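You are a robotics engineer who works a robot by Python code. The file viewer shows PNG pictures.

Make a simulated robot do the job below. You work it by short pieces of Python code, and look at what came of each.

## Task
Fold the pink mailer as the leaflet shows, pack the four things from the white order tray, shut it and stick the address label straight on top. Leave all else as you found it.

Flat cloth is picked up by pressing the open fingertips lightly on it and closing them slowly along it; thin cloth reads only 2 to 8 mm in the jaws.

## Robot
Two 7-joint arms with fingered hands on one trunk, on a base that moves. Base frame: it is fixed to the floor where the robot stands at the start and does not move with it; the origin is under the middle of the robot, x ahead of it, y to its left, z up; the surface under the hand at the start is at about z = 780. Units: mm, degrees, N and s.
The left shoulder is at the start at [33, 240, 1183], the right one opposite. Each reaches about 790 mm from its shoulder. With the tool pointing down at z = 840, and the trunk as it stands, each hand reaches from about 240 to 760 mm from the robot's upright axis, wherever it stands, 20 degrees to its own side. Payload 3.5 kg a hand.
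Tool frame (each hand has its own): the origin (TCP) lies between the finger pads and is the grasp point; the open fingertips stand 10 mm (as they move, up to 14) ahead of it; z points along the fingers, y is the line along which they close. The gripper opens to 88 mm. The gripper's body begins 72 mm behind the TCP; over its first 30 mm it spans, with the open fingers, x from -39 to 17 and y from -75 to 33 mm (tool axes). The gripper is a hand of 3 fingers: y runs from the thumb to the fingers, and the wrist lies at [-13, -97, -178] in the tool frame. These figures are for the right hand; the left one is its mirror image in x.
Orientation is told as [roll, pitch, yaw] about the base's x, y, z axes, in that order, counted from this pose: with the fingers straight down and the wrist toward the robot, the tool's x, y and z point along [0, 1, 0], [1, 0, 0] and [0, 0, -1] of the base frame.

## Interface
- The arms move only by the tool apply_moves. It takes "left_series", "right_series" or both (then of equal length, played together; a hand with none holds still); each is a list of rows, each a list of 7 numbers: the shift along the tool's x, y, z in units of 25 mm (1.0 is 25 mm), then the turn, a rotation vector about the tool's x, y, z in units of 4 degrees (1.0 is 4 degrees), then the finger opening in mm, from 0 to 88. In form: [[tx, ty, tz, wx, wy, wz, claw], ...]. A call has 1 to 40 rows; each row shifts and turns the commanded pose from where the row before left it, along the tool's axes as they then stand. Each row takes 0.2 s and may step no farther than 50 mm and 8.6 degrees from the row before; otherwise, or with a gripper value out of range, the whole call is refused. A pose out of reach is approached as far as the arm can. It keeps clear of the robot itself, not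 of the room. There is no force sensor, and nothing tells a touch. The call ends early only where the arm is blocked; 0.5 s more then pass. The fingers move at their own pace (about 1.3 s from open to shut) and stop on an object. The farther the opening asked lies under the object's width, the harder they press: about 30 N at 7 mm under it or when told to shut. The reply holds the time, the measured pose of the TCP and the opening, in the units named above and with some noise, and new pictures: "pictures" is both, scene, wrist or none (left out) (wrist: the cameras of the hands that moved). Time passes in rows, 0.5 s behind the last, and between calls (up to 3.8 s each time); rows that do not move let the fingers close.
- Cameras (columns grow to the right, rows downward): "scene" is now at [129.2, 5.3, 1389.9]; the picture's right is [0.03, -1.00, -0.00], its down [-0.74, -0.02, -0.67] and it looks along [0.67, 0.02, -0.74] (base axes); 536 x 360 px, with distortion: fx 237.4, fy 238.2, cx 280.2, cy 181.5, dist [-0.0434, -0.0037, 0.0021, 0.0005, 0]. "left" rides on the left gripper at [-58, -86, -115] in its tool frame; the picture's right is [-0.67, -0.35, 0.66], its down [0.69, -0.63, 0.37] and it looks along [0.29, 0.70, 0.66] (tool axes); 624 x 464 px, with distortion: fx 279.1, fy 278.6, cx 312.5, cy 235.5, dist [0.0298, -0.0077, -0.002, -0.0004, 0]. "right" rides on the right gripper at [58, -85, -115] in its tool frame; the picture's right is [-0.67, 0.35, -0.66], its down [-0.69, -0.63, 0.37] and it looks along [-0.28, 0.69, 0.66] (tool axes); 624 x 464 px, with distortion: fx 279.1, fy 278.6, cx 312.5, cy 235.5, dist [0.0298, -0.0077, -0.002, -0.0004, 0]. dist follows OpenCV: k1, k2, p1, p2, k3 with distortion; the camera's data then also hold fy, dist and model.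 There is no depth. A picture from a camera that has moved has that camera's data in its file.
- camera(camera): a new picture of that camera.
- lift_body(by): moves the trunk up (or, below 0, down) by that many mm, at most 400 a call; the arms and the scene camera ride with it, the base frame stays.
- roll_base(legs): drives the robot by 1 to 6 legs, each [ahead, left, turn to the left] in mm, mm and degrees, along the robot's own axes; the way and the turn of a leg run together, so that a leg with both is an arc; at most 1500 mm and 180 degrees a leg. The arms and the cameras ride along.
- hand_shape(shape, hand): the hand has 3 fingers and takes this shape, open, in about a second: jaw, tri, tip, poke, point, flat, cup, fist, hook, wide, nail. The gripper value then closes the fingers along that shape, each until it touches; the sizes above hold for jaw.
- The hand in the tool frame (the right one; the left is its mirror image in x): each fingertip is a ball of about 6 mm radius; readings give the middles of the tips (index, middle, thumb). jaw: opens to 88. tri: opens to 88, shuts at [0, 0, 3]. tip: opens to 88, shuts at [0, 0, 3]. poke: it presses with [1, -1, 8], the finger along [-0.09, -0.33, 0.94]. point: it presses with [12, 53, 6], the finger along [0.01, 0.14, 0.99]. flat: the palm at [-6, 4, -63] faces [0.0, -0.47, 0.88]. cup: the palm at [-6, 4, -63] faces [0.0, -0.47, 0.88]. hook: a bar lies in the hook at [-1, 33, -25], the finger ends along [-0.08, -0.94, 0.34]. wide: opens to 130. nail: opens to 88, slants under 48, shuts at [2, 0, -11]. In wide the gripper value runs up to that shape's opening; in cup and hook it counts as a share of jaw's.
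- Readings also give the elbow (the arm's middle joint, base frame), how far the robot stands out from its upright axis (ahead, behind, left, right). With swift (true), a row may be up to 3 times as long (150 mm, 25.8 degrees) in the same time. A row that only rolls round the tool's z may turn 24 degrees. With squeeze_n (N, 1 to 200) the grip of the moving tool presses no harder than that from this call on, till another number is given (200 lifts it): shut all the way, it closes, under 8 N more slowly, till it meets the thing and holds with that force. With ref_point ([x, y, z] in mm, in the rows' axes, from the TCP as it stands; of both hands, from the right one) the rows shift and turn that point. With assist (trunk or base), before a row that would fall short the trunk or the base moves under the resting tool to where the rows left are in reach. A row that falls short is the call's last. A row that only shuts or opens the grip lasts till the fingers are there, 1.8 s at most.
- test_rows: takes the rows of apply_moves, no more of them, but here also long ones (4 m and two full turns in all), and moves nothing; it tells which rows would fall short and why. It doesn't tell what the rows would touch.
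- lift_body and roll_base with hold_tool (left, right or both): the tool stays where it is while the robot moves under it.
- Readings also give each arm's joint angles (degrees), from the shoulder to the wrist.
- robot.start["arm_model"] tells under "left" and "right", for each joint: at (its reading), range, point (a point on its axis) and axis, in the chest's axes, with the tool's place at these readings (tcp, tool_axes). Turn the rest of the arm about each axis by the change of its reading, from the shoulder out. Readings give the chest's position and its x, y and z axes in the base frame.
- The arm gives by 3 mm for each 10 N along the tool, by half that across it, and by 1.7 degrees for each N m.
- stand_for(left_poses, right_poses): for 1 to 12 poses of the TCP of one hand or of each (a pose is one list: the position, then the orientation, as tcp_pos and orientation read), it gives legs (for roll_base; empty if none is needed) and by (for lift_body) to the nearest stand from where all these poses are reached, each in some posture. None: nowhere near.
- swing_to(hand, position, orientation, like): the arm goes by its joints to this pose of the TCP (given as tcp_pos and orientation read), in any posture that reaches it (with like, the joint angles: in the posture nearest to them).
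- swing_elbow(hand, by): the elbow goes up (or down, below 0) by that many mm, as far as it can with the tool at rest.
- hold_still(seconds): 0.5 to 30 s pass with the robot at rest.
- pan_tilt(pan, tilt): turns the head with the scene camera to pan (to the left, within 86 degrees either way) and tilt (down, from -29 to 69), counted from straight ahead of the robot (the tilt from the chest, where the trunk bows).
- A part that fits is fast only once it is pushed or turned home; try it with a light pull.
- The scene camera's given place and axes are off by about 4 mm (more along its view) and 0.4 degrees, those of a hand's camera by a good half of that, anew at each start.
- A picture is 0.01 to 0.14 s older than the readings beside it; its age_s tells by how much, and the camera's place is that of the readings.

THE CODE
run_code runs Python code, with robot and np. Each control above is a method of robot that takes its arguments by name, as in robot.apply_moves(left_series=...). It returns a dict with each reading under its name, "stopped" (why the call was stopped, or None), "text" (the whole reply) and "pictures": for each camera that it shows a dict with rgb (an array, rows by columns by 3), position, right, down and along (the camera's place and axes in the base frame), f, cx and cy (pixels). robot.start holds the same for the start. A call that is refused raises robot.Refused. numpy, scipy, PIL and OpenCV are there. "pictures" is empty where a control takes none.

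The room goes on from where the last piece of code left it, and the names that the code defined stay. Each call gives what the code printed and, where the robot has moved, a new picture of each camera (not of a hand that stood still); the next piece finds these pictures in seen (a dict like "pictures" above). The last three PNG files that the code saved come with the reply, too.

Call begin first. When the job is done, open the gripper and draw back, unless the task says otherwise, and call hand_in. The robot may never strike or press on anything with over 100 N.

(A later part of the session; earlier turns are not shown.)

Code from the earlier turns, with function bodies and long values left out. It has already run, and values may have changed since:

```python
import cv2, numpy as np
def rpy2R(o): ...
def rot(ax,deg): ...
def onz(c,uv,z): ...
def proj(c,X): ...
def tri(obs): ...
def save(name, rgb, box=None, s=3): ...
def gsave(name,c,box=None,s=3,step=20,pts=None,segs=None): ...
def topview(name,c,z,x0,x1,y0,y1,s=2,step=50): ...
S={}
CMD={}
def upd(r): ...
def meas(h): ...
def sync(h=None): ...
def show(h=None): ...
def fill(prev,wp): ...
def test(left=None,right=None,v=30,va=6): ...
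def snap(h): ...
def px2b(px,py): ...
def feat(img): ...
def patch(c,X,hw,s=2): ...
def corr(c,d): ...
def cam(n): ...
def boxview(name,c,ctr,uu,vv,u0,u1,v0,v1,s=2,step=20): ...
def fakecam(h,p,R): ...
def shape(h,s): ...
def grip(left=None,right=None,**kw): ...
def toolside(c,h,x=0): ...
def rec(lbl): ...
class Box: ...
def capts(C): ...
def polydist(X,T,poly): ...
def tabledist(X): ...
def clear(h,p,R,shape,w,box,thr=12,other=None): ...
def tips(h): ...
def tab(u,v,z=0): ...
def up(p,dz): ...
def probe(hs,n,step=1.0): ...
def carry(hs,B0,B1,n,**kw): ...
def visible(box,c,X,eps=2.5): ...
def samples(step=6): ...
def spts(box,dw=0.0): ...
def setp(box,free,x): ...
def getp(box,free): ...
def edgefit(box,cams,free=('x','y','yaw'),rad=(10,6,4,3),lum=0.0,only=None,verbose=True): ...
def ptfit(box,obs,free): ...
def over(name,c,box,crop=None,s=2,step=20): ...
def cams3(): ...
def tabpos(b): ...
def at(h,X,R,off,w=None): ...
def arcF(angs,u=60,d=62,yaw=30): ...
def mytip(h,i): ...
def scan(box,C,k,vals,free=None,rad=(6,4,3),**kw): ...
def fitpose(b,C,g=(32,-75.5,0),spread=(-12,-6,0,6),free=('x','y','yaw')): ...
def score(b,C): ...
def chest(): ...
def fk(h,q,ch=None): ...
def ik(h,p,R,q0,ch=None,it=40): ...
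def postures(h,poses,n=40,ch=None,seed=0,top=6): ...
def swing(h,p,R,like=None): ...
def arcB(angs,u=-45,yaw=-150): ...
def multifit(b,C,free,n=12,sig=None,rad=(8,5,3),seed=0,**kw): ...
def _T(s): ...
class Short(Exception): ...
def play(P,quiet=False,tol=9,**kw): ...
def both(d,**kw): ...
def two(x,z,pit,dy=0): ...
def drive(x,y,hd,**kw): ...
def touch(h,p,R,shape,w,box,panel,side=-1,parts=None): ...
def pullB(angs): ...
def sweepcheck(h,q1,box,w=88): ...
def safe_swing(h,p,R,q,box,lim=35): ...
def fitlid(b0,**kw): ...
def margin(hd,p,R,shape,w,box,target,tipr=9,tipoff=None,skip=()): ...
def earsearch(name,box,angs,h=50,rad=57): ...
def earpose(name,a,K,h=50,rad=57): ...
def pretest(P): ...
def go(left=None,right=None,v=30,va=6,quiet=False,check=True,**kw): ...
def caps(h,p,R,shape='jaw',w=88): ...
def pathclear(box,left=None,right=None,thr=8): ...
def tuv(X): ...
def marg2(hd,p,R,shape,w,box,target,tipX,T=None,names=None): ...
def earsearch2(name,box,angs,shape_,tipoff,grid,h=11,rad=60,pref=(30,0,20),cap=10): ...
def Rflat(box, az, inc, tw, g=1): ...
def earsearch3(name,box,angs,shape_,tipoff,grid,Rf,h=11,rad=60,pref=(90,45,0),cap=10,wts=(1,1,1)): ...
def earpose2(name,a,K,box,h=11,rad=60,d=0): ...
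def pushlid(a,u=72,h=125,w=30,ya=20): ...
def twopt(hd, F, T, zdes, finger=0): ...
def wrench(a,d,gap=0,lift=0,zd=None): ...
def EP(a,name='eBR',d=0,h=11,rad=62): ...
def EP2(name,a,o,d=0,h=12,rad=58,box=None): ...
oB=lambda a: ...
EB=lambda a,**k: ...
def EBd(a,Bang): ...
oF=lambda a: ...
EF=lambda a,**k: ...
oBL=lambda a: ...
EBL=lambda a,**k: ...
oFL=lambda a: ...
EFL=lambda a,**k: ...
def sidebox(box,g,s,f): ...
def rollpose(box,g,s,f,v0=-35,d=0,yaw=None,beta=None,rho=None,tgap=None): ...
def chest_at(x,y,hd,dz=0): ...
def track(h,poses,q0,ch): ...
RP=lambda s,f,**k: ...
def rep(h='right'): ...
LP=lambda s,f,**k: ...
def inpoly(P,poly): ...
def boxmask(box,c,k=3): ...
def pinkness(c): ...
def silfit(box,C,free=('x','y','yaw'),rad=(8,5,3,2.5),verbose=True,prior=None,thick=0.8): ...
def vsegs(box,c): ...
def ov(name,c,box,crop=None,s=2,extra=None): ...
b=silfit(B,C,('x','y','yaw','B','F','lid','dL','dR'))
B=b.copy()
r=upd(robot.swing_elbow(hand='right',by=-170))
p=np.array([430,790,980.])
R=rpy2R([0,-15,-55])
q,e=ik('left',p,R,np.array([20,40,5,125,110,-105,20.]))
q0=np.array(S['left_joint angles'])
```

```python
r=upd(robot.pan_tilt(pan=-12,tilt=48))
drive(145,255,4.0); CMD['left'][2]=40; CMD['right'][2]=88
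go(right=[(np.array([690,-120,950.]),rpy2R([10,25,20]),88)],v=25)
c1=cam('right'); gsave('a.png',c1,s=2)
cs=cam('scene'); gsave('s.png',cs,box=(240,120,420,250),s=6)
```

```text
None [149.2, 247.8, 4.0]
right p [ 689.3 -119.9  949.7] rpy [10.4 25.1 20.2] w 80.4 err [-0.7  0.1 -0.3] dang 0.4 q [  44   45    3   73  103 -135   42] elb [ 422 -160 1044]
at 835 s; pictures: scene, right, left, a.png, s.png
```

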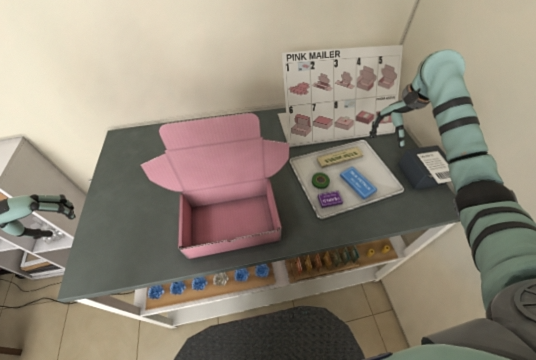

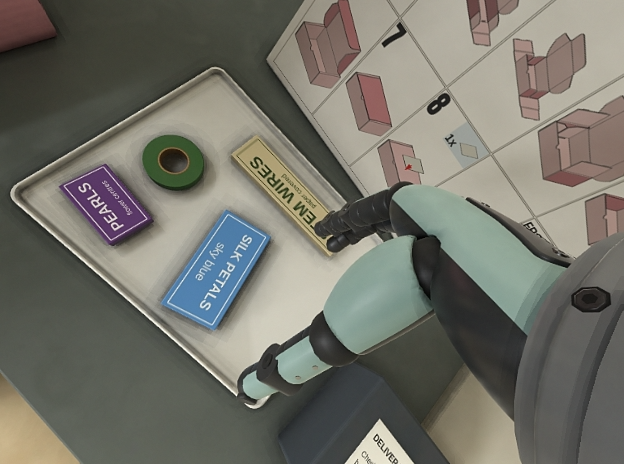

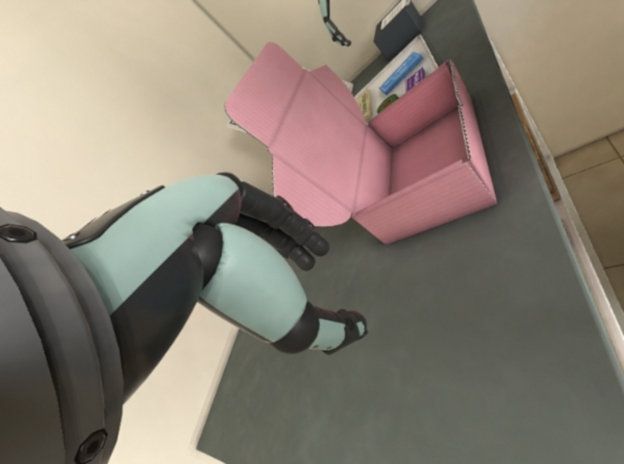

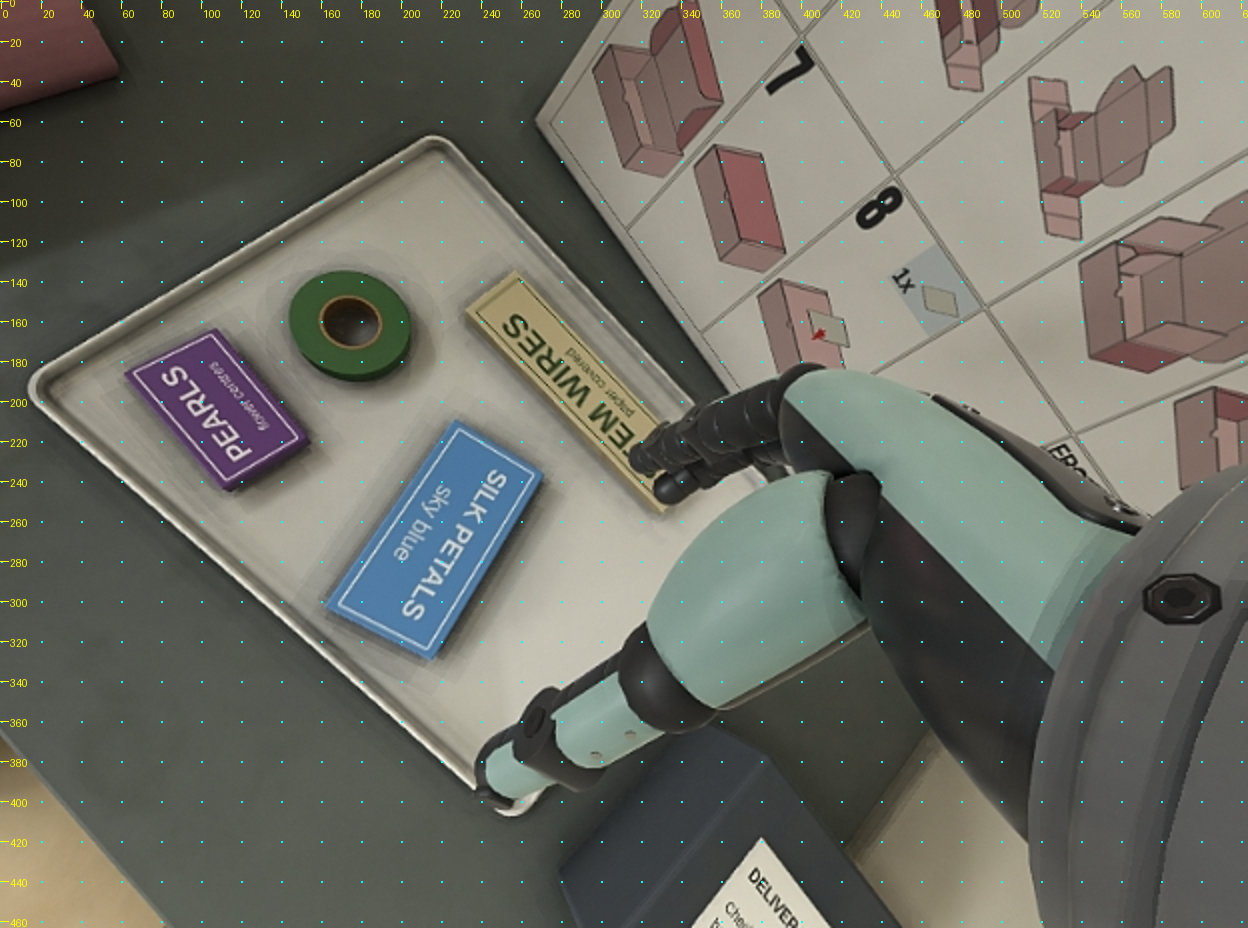

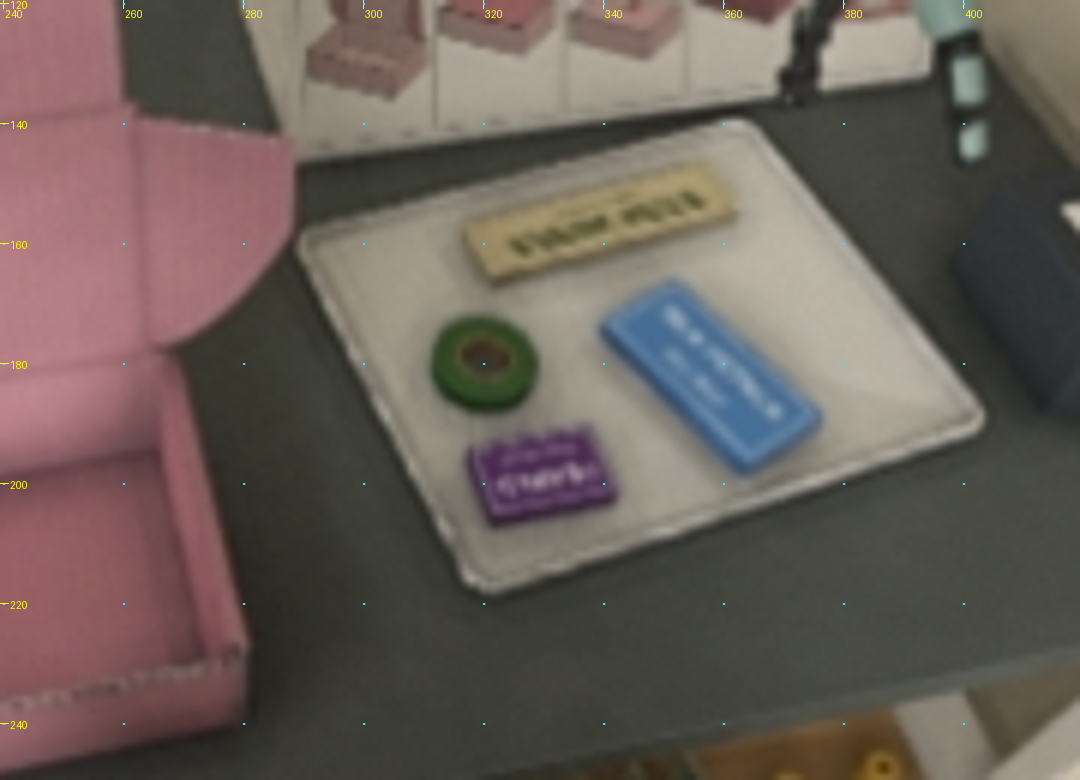

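```python
go(right=[(np.array([625,-130,880.]),rpy2R([12,-2,22]),88)],v=25)
c2=cam('right'); gsave('b.png',c2,box=(60,20,400,340),s=3.4)
gsave('a.png',c1,box=(40,110,380,350),s=3.4)
```

```text
right p [ 626.9 -130.   879.5] rpy [11.8 -2.4 22. ] w 80.4 err [ 1.9  0.  -0.5] dang 0.4 q [  15   29   28   98   90 -110   11] elb [ 298 -138  932]
at 839 s; pictures: scene, right, b.png, a.png
```

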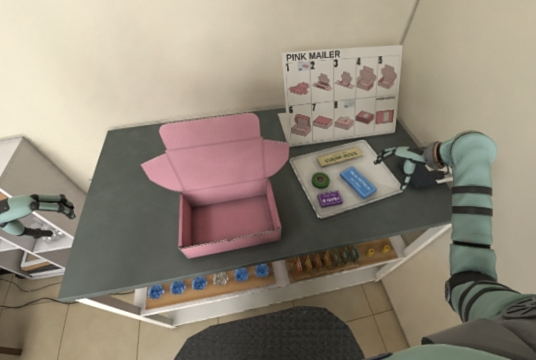

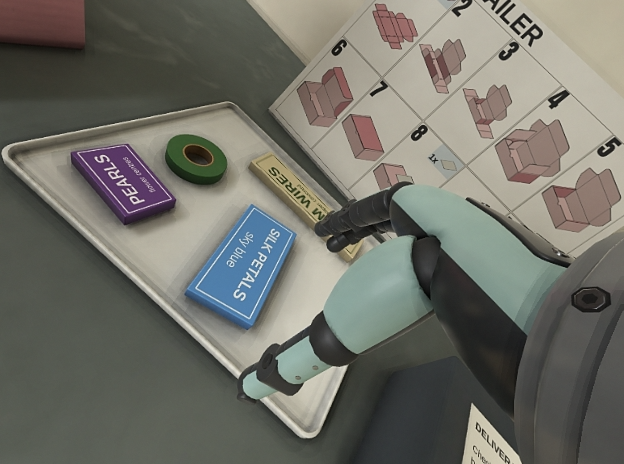

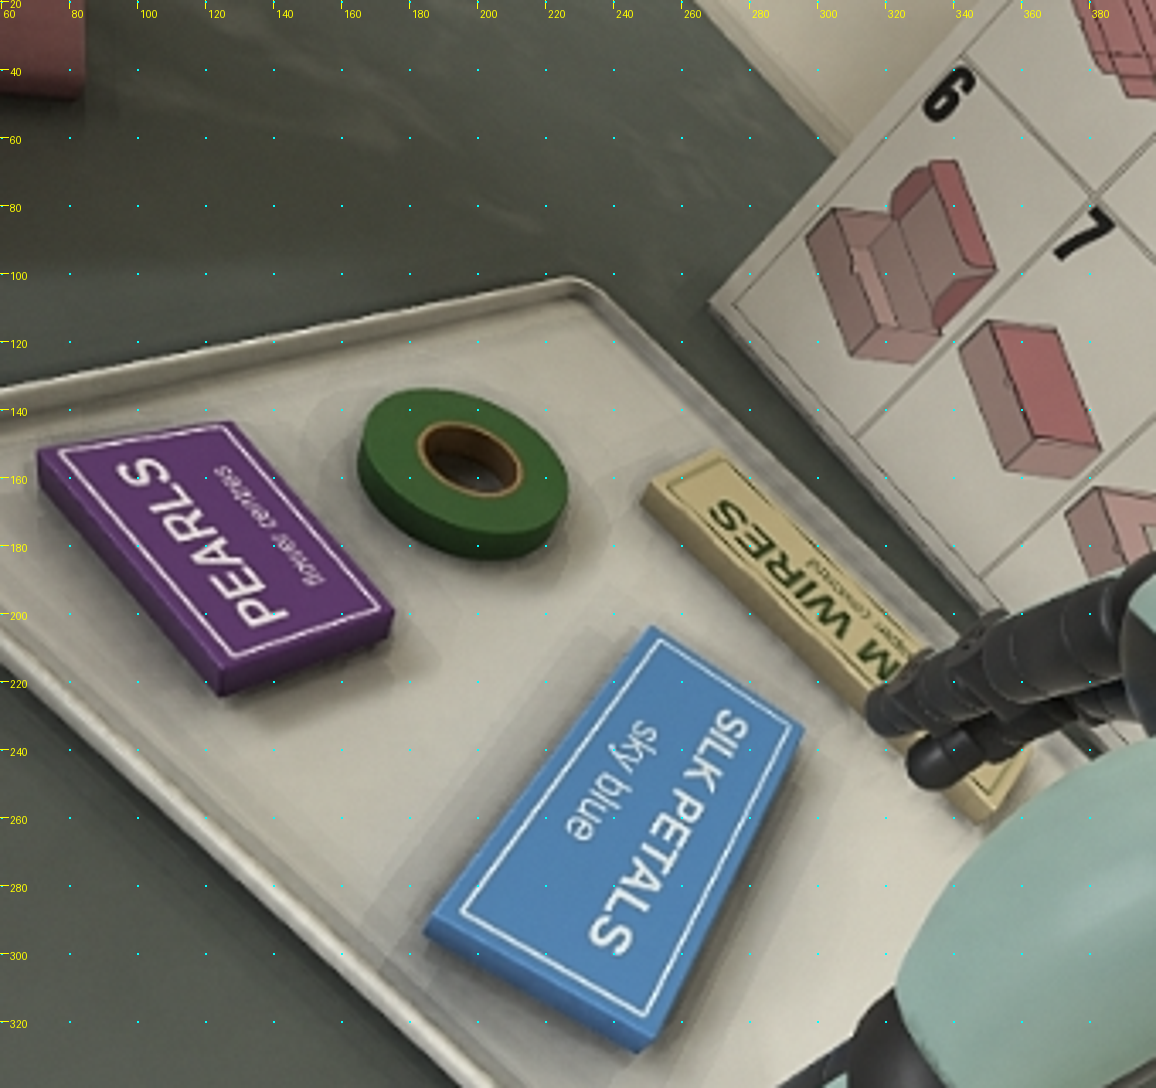

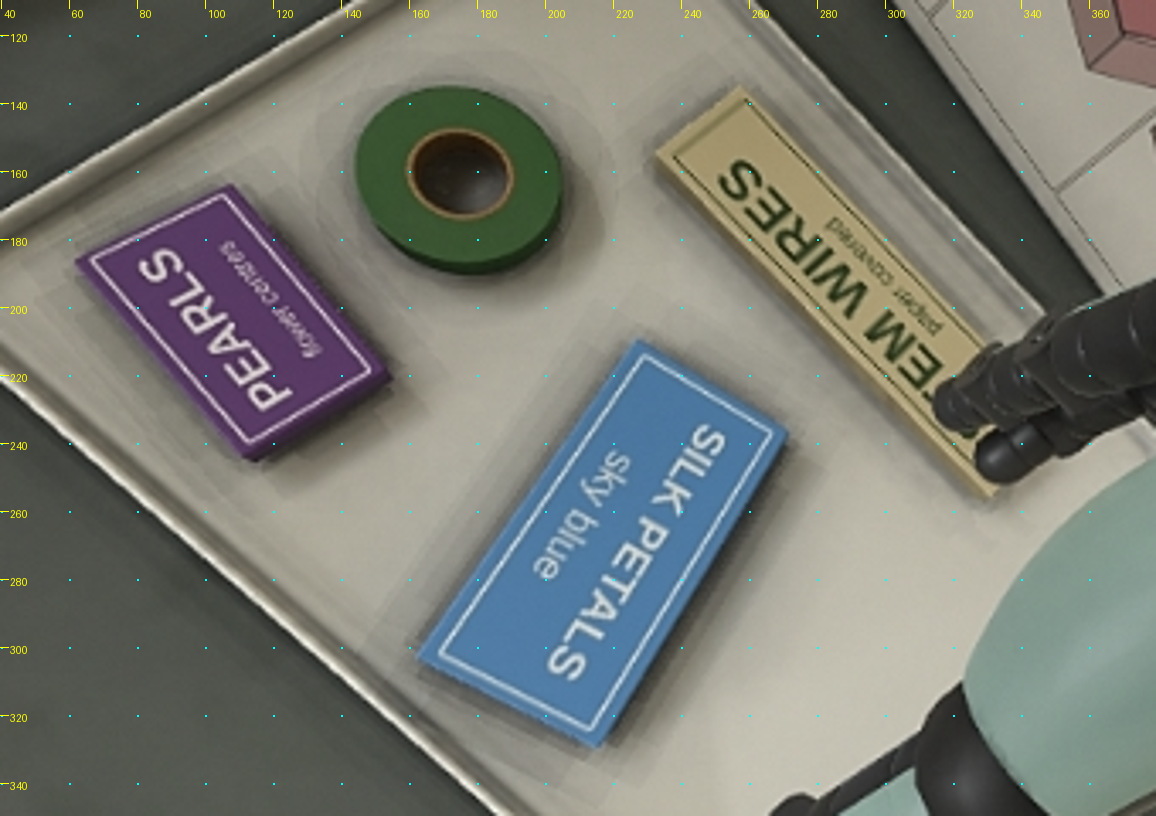

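```python
A=lambda p:(40+p[0]/3.4-.5,110+p[1]/3.4-.5); Bb=lambda p:(60+p[0]/3.4-.5,20+p[1]/3.4-.5)
pairs={'pearl':[((90,260),(58,453)),((223,193),(226,427)),((371,370),(381,609)),((250,443),(234,658))],
'silk':[((644,354),(658,640)),((773,434),(792,727)),((594,731),(645,1016)),((439,653),(461,912))],
'wire':[((674,158),(665,484)),((747,99),(724,458)),((993,497),(980,825))],'tape':[((460,174),(470,458))]}
for k,v in pairs.items():
    print(k,[tri([(c1,A(a)),(c2,Bb(b_))]) for a,b_ in v])
```

```text
pearl [(array([599.4,  53.8, 796.2]), [0.5, 0.5]), (array([634.4,  56.9, 796.7]), [0.8, 0.8]), (array([639.7,  -3.9, 796.5]), [0.5, 0.5]), (array([605.3,  -7. , 796.2]), [0.4, 0.4])]
silk [(array([706. , -35.8, 795. ]), [0.1, 0.1]), (array([726. , -78.3, 796.7]), [0.1, 0.1]), (array([ 634.6, -123.2,  796.5]), [0.5, 0.5]), (array([613.8, -81.4, 796.9]), [0.2, 0.2])]
wire [(array([748.8,  15.4, 796.3]), [0.5, 0.5]), (array([782.4,  22.6, 795.6]), [0.2, 0.2]), (array([ 784.8, -137.8,  781.1]), [1.1, 1.1])]
tape [(array([689.8,  37.1, 796.6]), [0.2, 0.2])]
at 839 s; pictures: none, as the robot has not moved
```

```python
topview('a.png',c1,796.3,560,860,-220,120,s=3,step=20)
topview('b.png',cs,796.3,560,860,-220,120,s=3,step=20)
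def vheight(c,top,bot,z):
    X=onz(c,top,z)[0]; zs=np.arange(770,800,0.1); d=[np.linalg.norm(proj(c,np.array([[X[0],X[1],zz]]))[0]-bot) for zz in zs]; return zs[np.argmin(d)],min(d)
print(vheight(c2,Bb((222,668)),Bb((221,697)),796.3),vheight(c2,Bb((656,1033)),Bb((638,1053)),796.3),vheight(c2,Bb((651,481)),Bb((642,503)),796.3))
```

```text
(np.float64(785.1000000000034), np.float64(0.7727440216015413)) (np.float64(783.7000000000031), np.float64(1.1158241582769184)) (np.float64(786.3000000000037), np.float64(0.6606470863006009))
at 839 s; pictures: a.png, b.png
```

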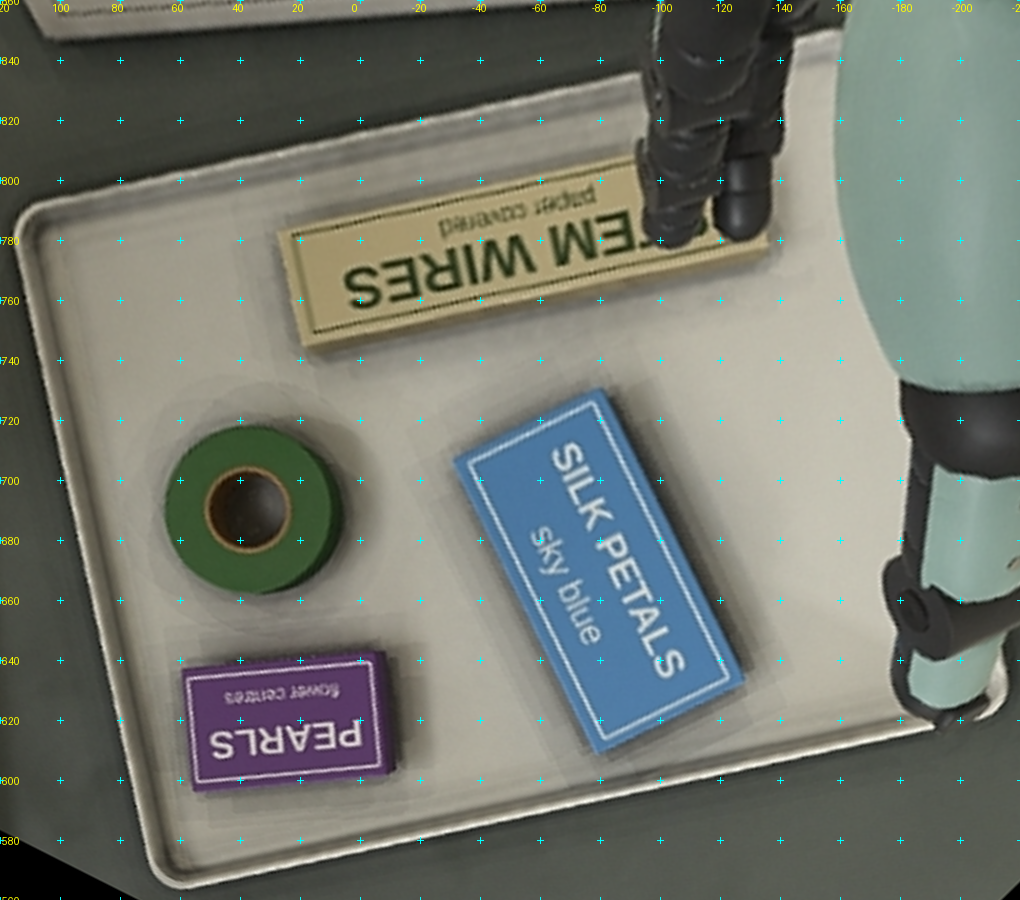

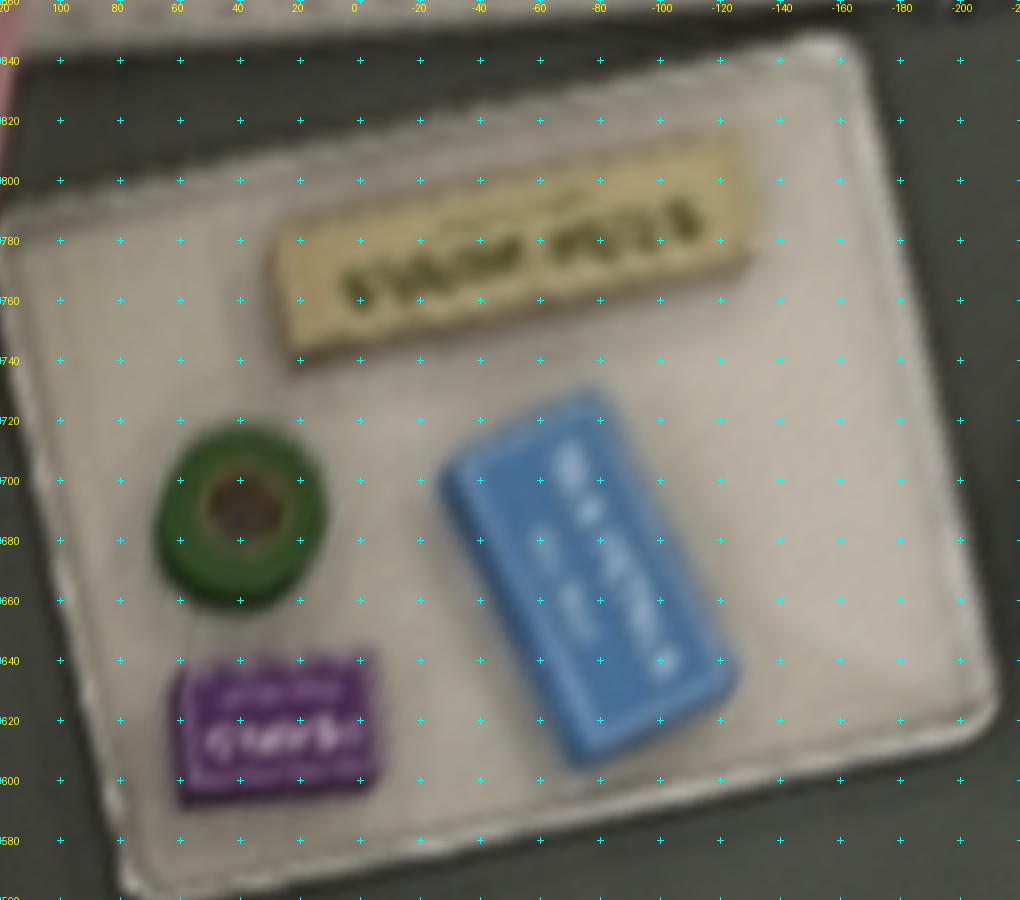

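```python
C=cams3(); B=silfit(B,C[:2],('x','y','yaw'),rad=(5,3))
IT={'wire':dict(c=(779.5,-55.5),yaw=12,w=39,open=48,put=(-5,28,0),pyaw=0),
    'silk':dict(c=(670.1,-79.7),yaw=-63.8,w=53,open=66,put=(-40,-25,0),pyaw=0),
    'tape':dict(c=(689.8,37.1),yaw=25,w=56,open=66,put=(58,-25,0),pyaw=0),
    'pearl':dict(c=(619.8,25.0),yaw=5.3,w=41,open=51,put=(-40,-25,12.5),pyaw=0)}
def pickpose(k,z=796.0): d=IT[k]; return (np.array([*d['c'],z]),rpy2R([0,0,d['yaw']]),d['open'])
def putpose(k,dz=0): d=IT[k]; u,v,h=d['put']; return (B.P(u,v,h+0.9+12.5+dz),B.O(0,0,d['pyaw']))
for k in IT:
    p,R=putpose(k); print(k,clear('right',p,R,'jaw',IT[k]['w']+10,B,thr=15))
    r=test(right=[pickpose(k,880),pickpose(k),pickpose(k,890),(np.array([590,60,915.]),B.O(0,0,0)),putpose(k,115),putpose(k)],v=60,va=12)
```

```text
sil {'x': 578.5, 'y': 320.4, 'yaw': 4.6} n 752 inl 441
wire {'base': ('index', 3.0), 'B': ('mid', 3.6), 'table': ('index', 5.0)}
every row is in reach
right fingertips at the last pose, as now bent (base frame): [[657.0, 338.0, 794.0], [657.0, 323.0, 793.0], [556.0, 324.0, 795.0]]
silk {'base': ('index', 3.6), 'F': ('thumb', 2.5), 'table': ('index', 5.6)}
every row is in reach
right fingertips at the last pose, as now bent (base frame): [[601.0, 368.0, 794.0], [601.0, 353.0, 793.0], [500.0, 355.0, 795.0]]
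tape {'base': ('index', 3.7), 'F': ('thumb', 1.5), 'table': ('index', 5.7)}
every row is in reach
right fingertips at the last pose, as now bent (base frame): [[609.0, 270.0, 794.0], [609.0, 255.0, 793.0], [509.0, 257.0, 795.0]]
pearl {'F': ('thumb', 6.4)}
every row is in reach
right fingertips at the last pose, as now bent (base frame): [[601.0, 368.0, 807.0], [601.0, 353.0, 806.0], [501.0, 355.0, 808.0]]
at 842 s; pictures: scene
```

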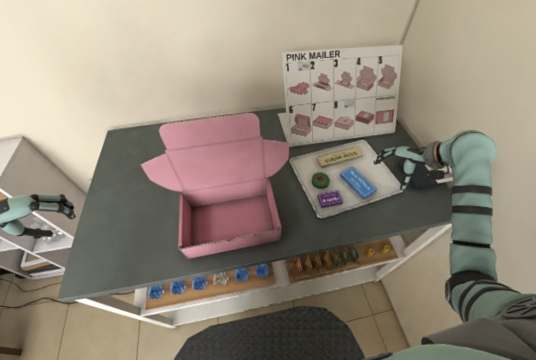

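```python
B.x,B.y=579.5,319
IT['silk']['put']=(-36,2,0); IT['tape']['put']=(54,2,0); IT['wire']['put']=(-3,2,12.3); IT['pearl']['put']=(-10,2,24.6)
def pick(k,z=796.0):
    go(right=[pickpose(k,890)],v=30,va=7,squeeze_n=10); go(right=[pickpose(k,815)],v=18,quiet=True)
    r=upd(robot.hold_still(seconds=0.5)); e=meas('right')[0]-CMD['right'][0]; print('err',np.round(e,1))
    c=cam('right'); save('pre.png',c['rgb'],(130,100,480,440),2.5)
    return e
e=pick('silk')
```

```text
right p [672.3 -78.5 889.1] rpy [  0.    0.2 -63.6] w 67.7 err [ 2.2  1.2 -0.9] dang 0.3 q [  31    8   11  101   21 -135  101] elb [368 -10 926]
err [ 1.9  0.5 -0.3]
at 849 s; pictures: scene, right, pre.png
```

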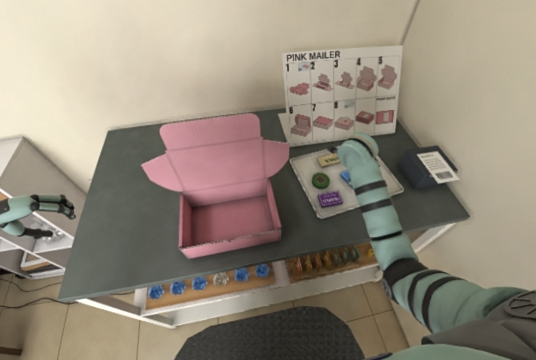

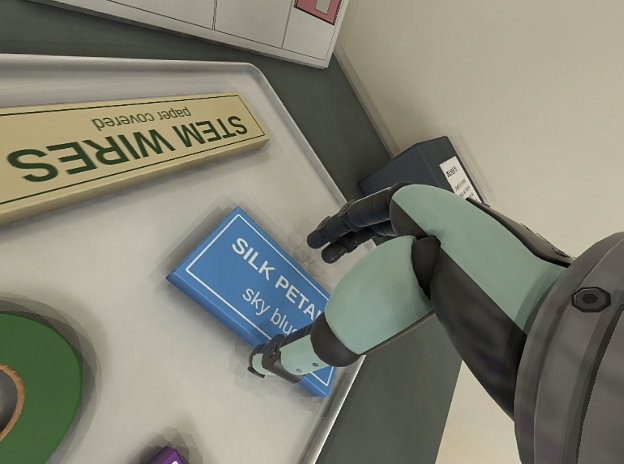

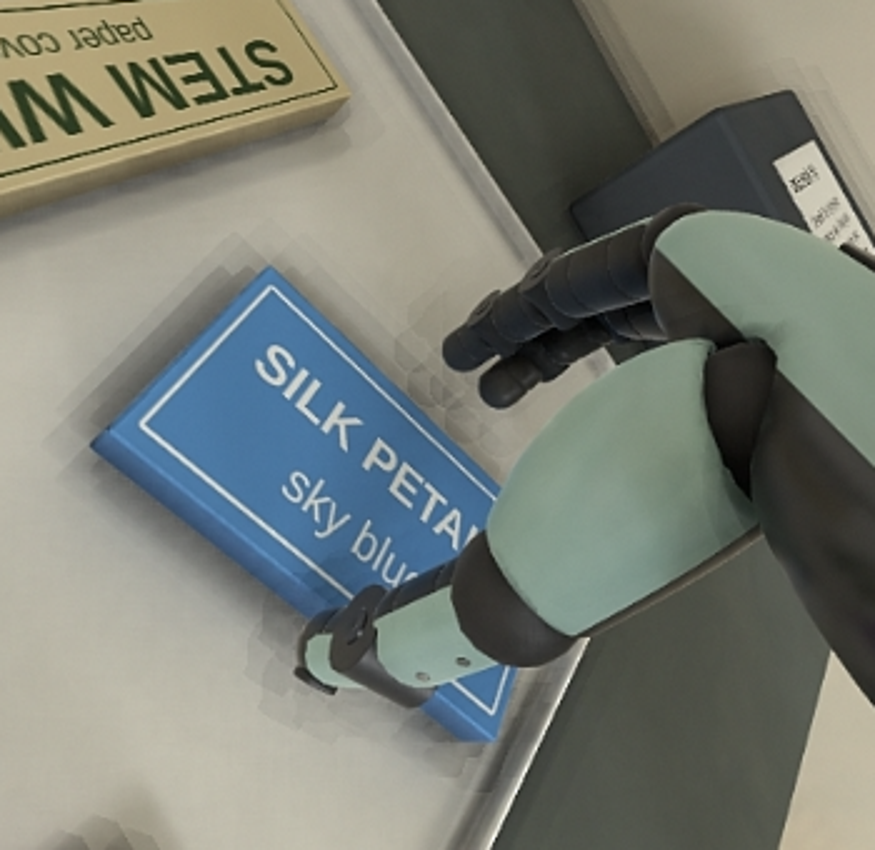

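```python
c=cam('right'); print(onz(c,(130+272/2.5-.5,100+287/2.5-.5),796.3),onz(c,(130+141/2.5-.5,100+427/2.5-.5),796.3),onz(c,(130+493/2.5-.5,100+714/2.5-.5),796.3))
def grab(k,z=796.0):
    p,R,w=pickpose(k,z); go(right=[(p-np.array([e[0],e[1],0])*0.5,R,w)],v=6); print(tips('right'))
    grip(right=0,squeeze_n=10); r=upd(robot.hold_still(seconds=0.5)); print('held',S['right_width'],S['right_fingertips'],S['right_tcp_pos'])
    IT[k]['zg']=S['right_tcp_pos'][2]
    go(right=[(up(CMD['right'][0],30),)],v=8); c=cam('right'); save('held.png',c['rgb'],(130,100,480,440),2.5)
grab('silk')
```

```text
[[725.9 -76.9 796.3]] [[705.4 -35.6 796.3]] [[614.4 -80.8 796.3]]
right p [671.4 -78.7 795.6] rpy [  0.1   0.2 -63.6] w 67.7 err [ 2.2  1.2 -0.4] dang 0.3 q [  24   14    2   91   18 -116  105] elb [338 -43 911]
[[ 693.  -111.3  791.1]
 [ 679.9 -118.9  792.2]
 [ 653.7  -43.2  791.8]]
held 50.2 [[5.1, 31.5, 3.2], [-10.1, 31.1, 2.8], [0.2, -33.1, 1.7]] [671.4, -78.7, 795.6]
right p [672.2 -79.5 824.9] rpy [  0.1   0.2 -63.6] w 49.5 err [ 3.   0.5 -1.1] dang 0.3 q [  25   12    5   95   19 -122  103] elb [344 -32 914]
at 854 s; pictures: scene, right, held.png
```

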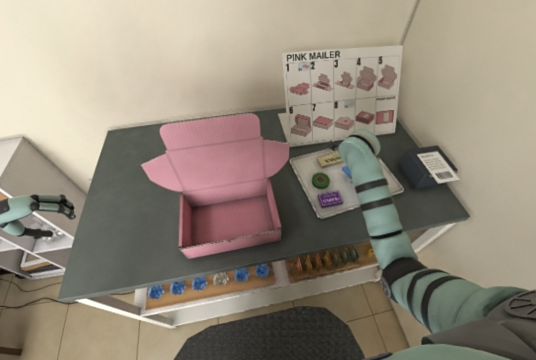

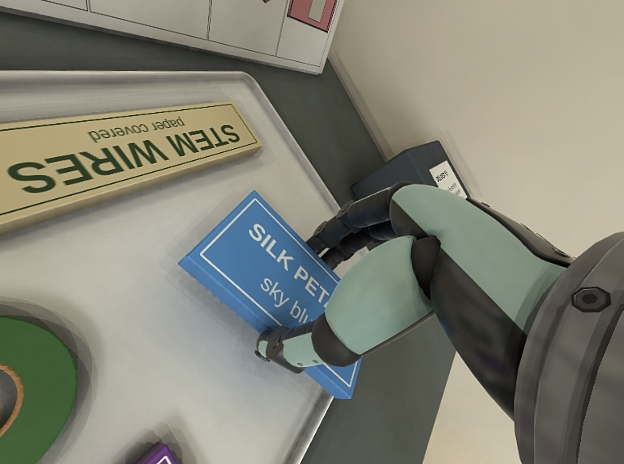

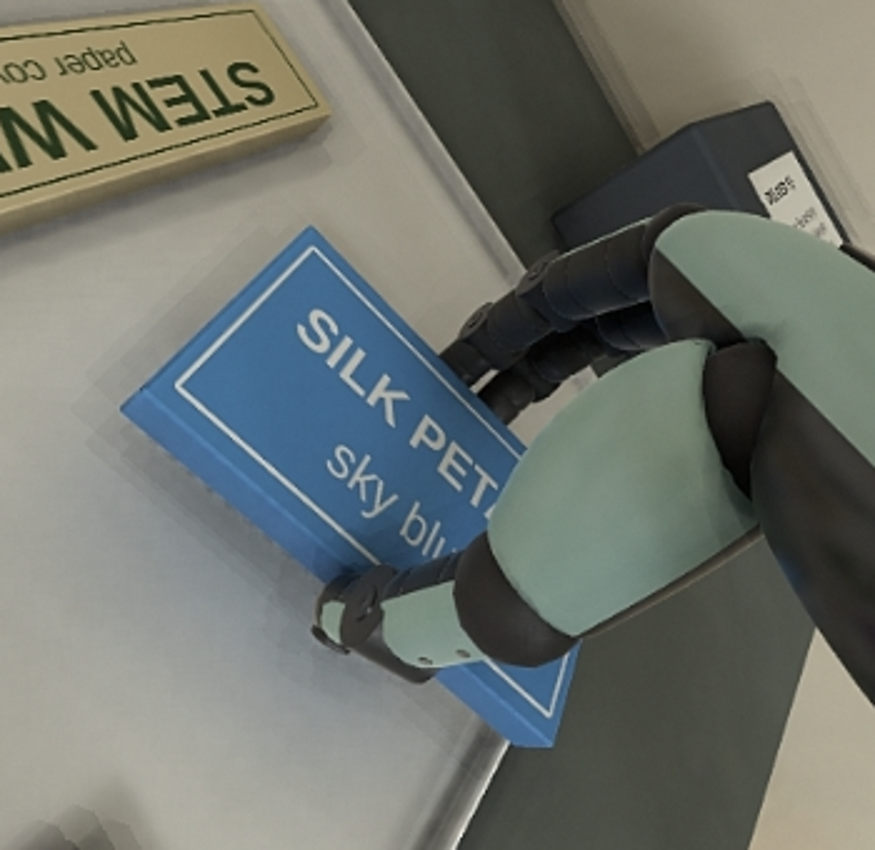

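```python
def put(k):
    p,R=CMD['right'][:2]
    go(right=[(np.array([p[0],p[1],880.]),),(np.array([600,70,912.]),B.O(0,0,0)),putpose(k,118-IT[k]['put'][2])],v=22,va=5,quiet=True)
    go(right=[putpose(k,15)],v=16,quiet=True); r=upd(robot.hold_still(seconds=0.5)); ez=meas('right')[0][2]-CMD['right'][0][2]
    go(right=[putpose(k,-0.5-ez)],v=4); print(tips('right')[:,2])
    grip(right=IT[k]['w']+12); r=upd(robot.hold_still(seconds=0.5))
    go(right=[putpose(k,25)],v=8,quiet=True); go(right=[putpose(k,120-IT[k]['put'][2])],v=22)
put('silk')
```

```text
right p [579.9 355.4 794.2] rpy [ 0.  -0.2  4.9] w 48.4 err [1.3 0.4 2. ] dang 0.4 q [  52    8  -68   87   41 -104  113] elb [436  50 977]
[790.9 790.6 792.2]
right p [578.9 355.6 914.5] rpy [ 0.1 -0.2  4.9] w 63.3 err [ 0.3  0.6 -0.6] dang 0.4 q [  56    6  -55  100   60 -132  119] elb [ 451   60 1001]
at 869 s; pictures: scene, right
```

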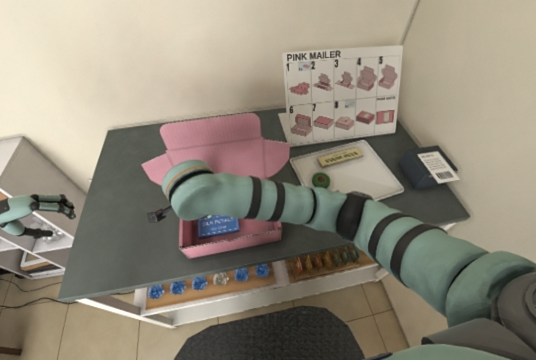

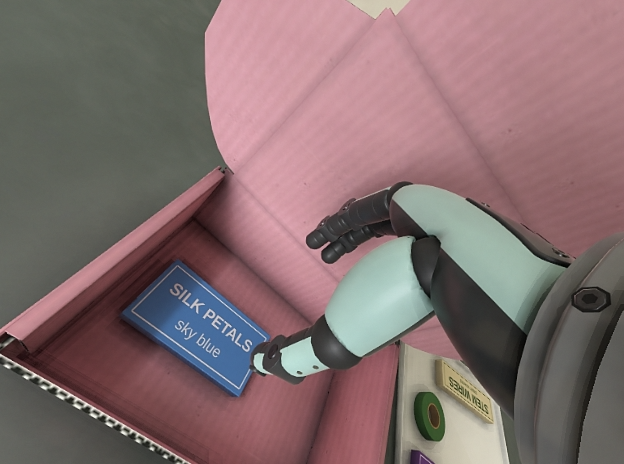

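```python
go(right=[(np.array([600,70,915.]),B.O(0,0,10),66)],v=30,quiet=True)
e=pick('tape'); grab('tape')
```

```text
right p [690.7  36.  889.7] rpy [ 0.1 -0.1 25.3] w 65.1 err [ 0.9 -1.1 -0.3] dang 0.3 q [ 37  57 -34 104  71 -72  42] elb [ 384 -200 1051]
err [1.6 1.1 0.7]
right p [690.3  37.  796.2] rpy [ 0.  -0.1 25.2] w 65.1 err [1.3 0.5 0.2] dang 0.2 q [ 32  49 -37  93  60 -60  34] elb [ 371 -178 1008]
[[723.6  58.8 793.4]
 [729.4  45.9 792.8]
 [654.9  19.6 793.5]]
held 49.0 [[4.4, 31.5, 3.3], [-9.7, 31.3, 4.0], [-0.4, -30.0, 1.1]] [690.2, 36.8, 796.3]
right p [691.7  36.3 827.8] rpy [ 0.  -0.1 25.2] w 48.8 err [ 2.7 -0.2  1.8] dang 0.2 q [ 33  52 -36  98  63 -64  37] elb [ 375 -187 1022]
at 880 s; pictures: scene, right, pre.png, held.png
```

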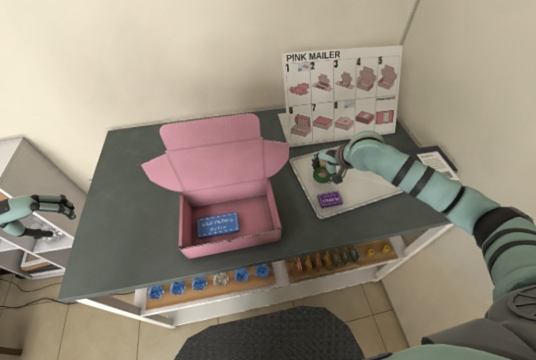

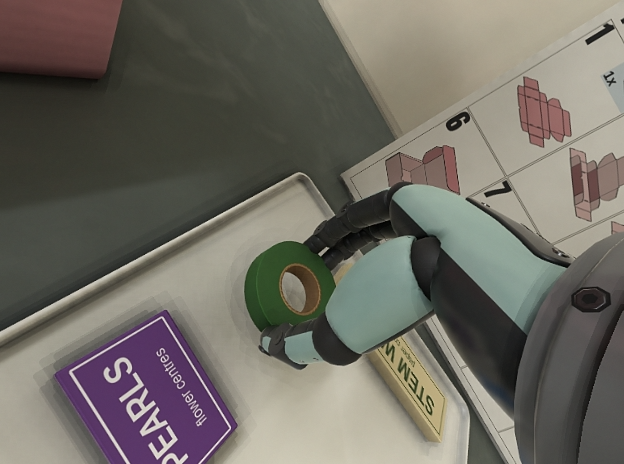

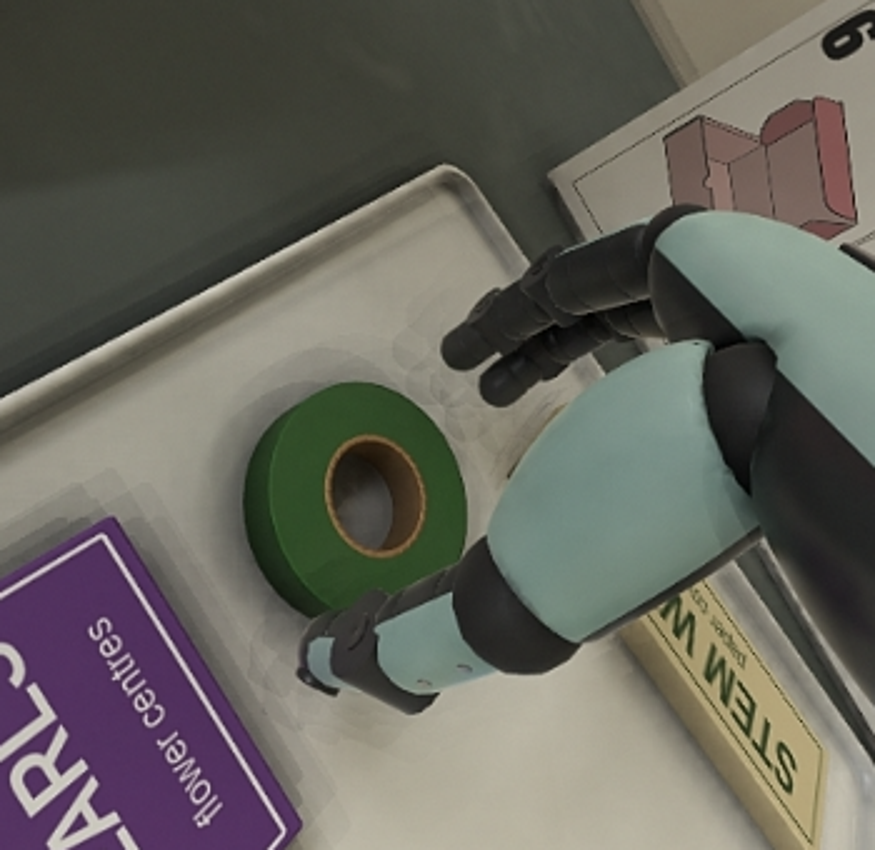

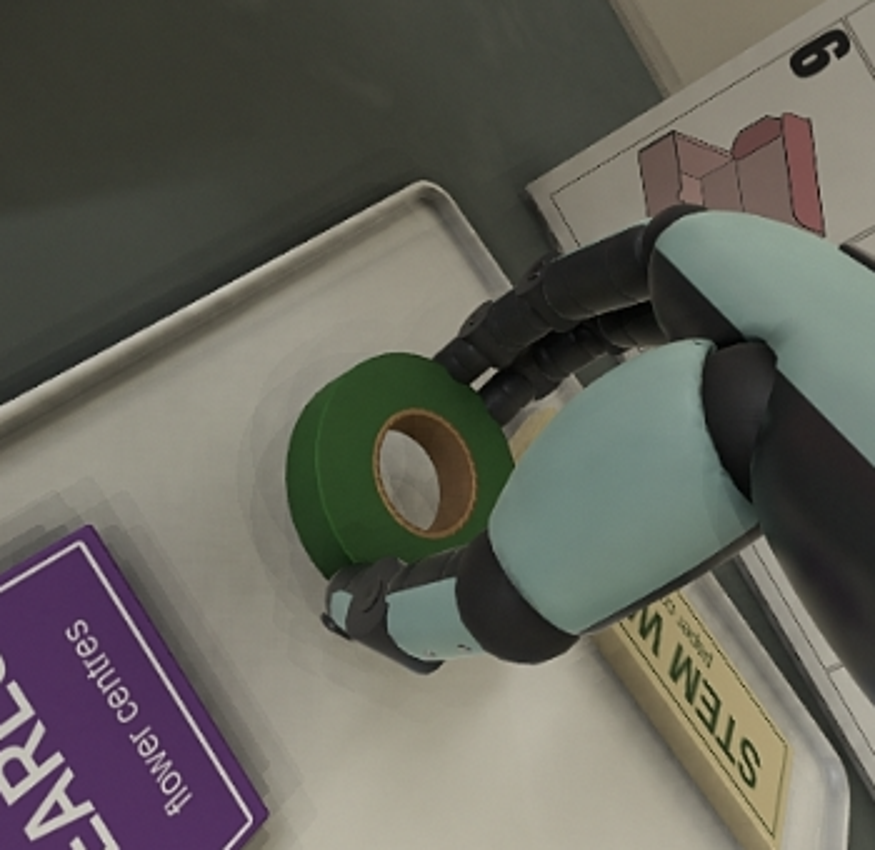

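```python
put('tape'); c=cam('right'); save('put.png',c['rgb'],(0,100,480,464),2)
go(right=[(np.array([600,70,915.]),B.O(0,0,10),48)],v=30,quiet=True)
e=pick('wire'); c=cam('right')
d=IT['wire']; Rz=rot([0,0,1],d['yaw']); X=np.array([[*d['c'],796.3]]*4)+np.array([[19.5,77.5,0],[19.5,-77.5,0],[-19.5,-77.5,0],[-19.5,77.5,0]])@Rz.T
topview('top.png',c,796.3,720,850,-150,50,s=4,step=10); print(np.round(X),tips('right'))
```

```text
right p [588.2 266.6 795.3] rpy [0.1 0.  4.9] w 48.2 err [2.4 1.3 1.6] dang 0.3 q [  46   23  -65  102   42 -103  109] elb [427 -38 975]
[791.4 792.2 793. ]
right p [587.8 266.9 917.4] rpy [0.1 0.1 4.9] w 67.3 err [2.  1.6 2.3] dang 0.3 q [  51   21  -52  115   64 -131  117] elb [449 -21 994]
right p [781.2 -52.7 891.4] rpy [ 0.2  0.  12.3] w 47.9 err [1.7 2.8 1.4] dang 0.4 q [ 45  54 -31  78  74 -68  33] elb [ 413 -182 1066]
err [3.8 2.3 0.3]
[[ 782.   24.  796.]
 [ 815. -127.  796.]
 [ 777. -135.  796.]
 [ 744.   16.  796.]] [[811.9 -42.5 811.2]
 [814.5 -56.  812. ]
 [752.9 -59.4 813.2]]
at 897 s; pictures: scene, right, put.png, pre.png, top.png
```

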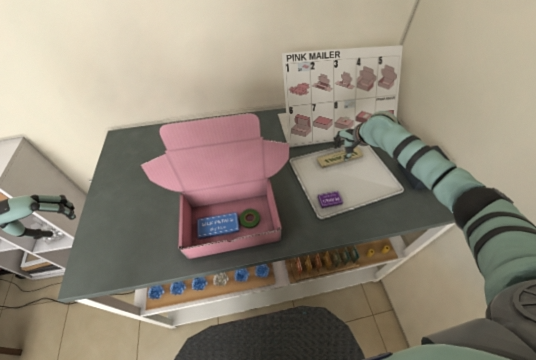

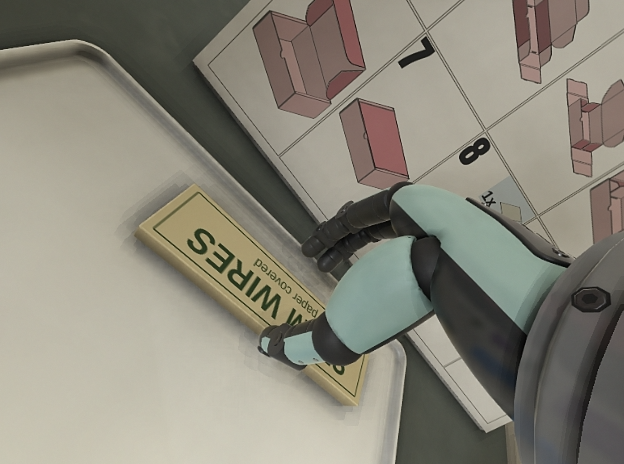

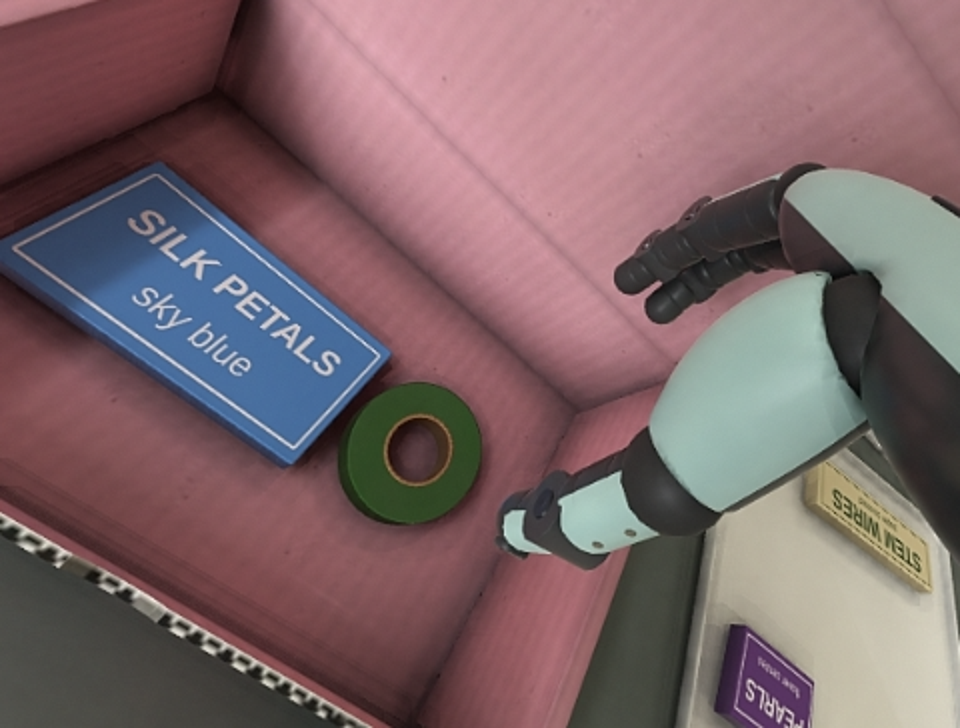

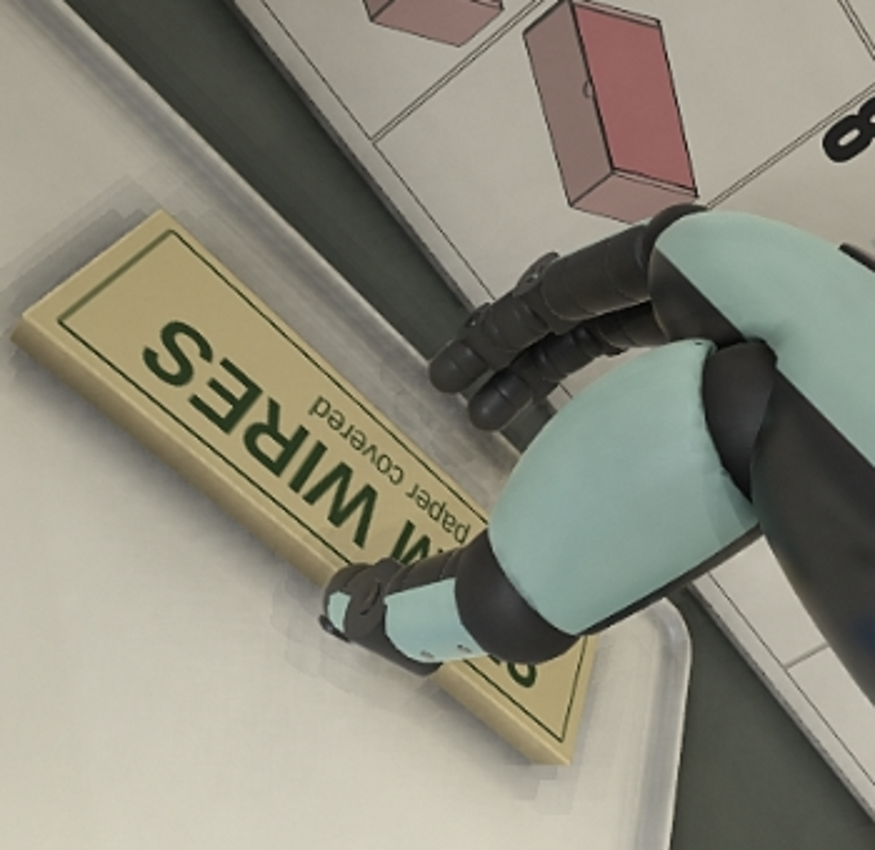

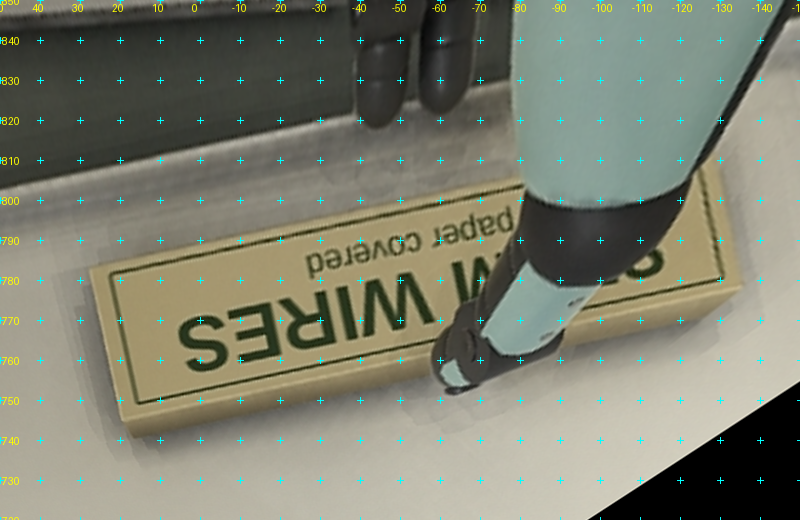

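```python
IT['wire']['c']=(780.0,-54.5); e=e*1.6
grab('wire')
assert 34<S['right_width']<44
put('wire'); c=cam('right'); save('put.png',c['rgb'],(0,100,480,464),2)
```

```text
right p [780.8 -53.5 797.1] rpy [ 0.   0.1 12.3] w 47.9 err [3.8 2.8 1.1] dang 0.3 q [ 41  46 -34  66  66 -54  23] elb [ 412 -155 1026]
[[809.3 -42.7 792.9]
 [812.  -56.2 793.7]
 [750.4 -59.8 795.1]]
held 35.8 [[3.9, 22.2, 2.5], [-9.1, 23.9, 2.9], [-0.2, -24.8, 2.1]] [780.9, -53.6, 797.3]
right p [780.2 -54.1 826.6] rpy [ 0.1 -0.1 12.2] w 35.6 err [3.2 2.2 0.6] dang 0.2 q [ 42  49 -33  71  68 -59  27] elb [ 411 -167 1036]
right p [581.3 326.8 807.5] rpy [-0.1  0.1  4.7] w 34.5 err [0.  4.6 2.6] dang 0.2 q [  51   14  -67   95   44 -107  114] elb [444  19 984]
[803.7 804.2 805.4]
right p [582.1 324.9 918.9] rpy [-0.1  0.1  4.7] w 51.8 err [0.8 2.7 3.8] dang 0.2 q [  55   12  -54  106   63 -133  120] elb [ 457   34 1001]
at 915 s; pictures: scene, right, held.png, put.png
```

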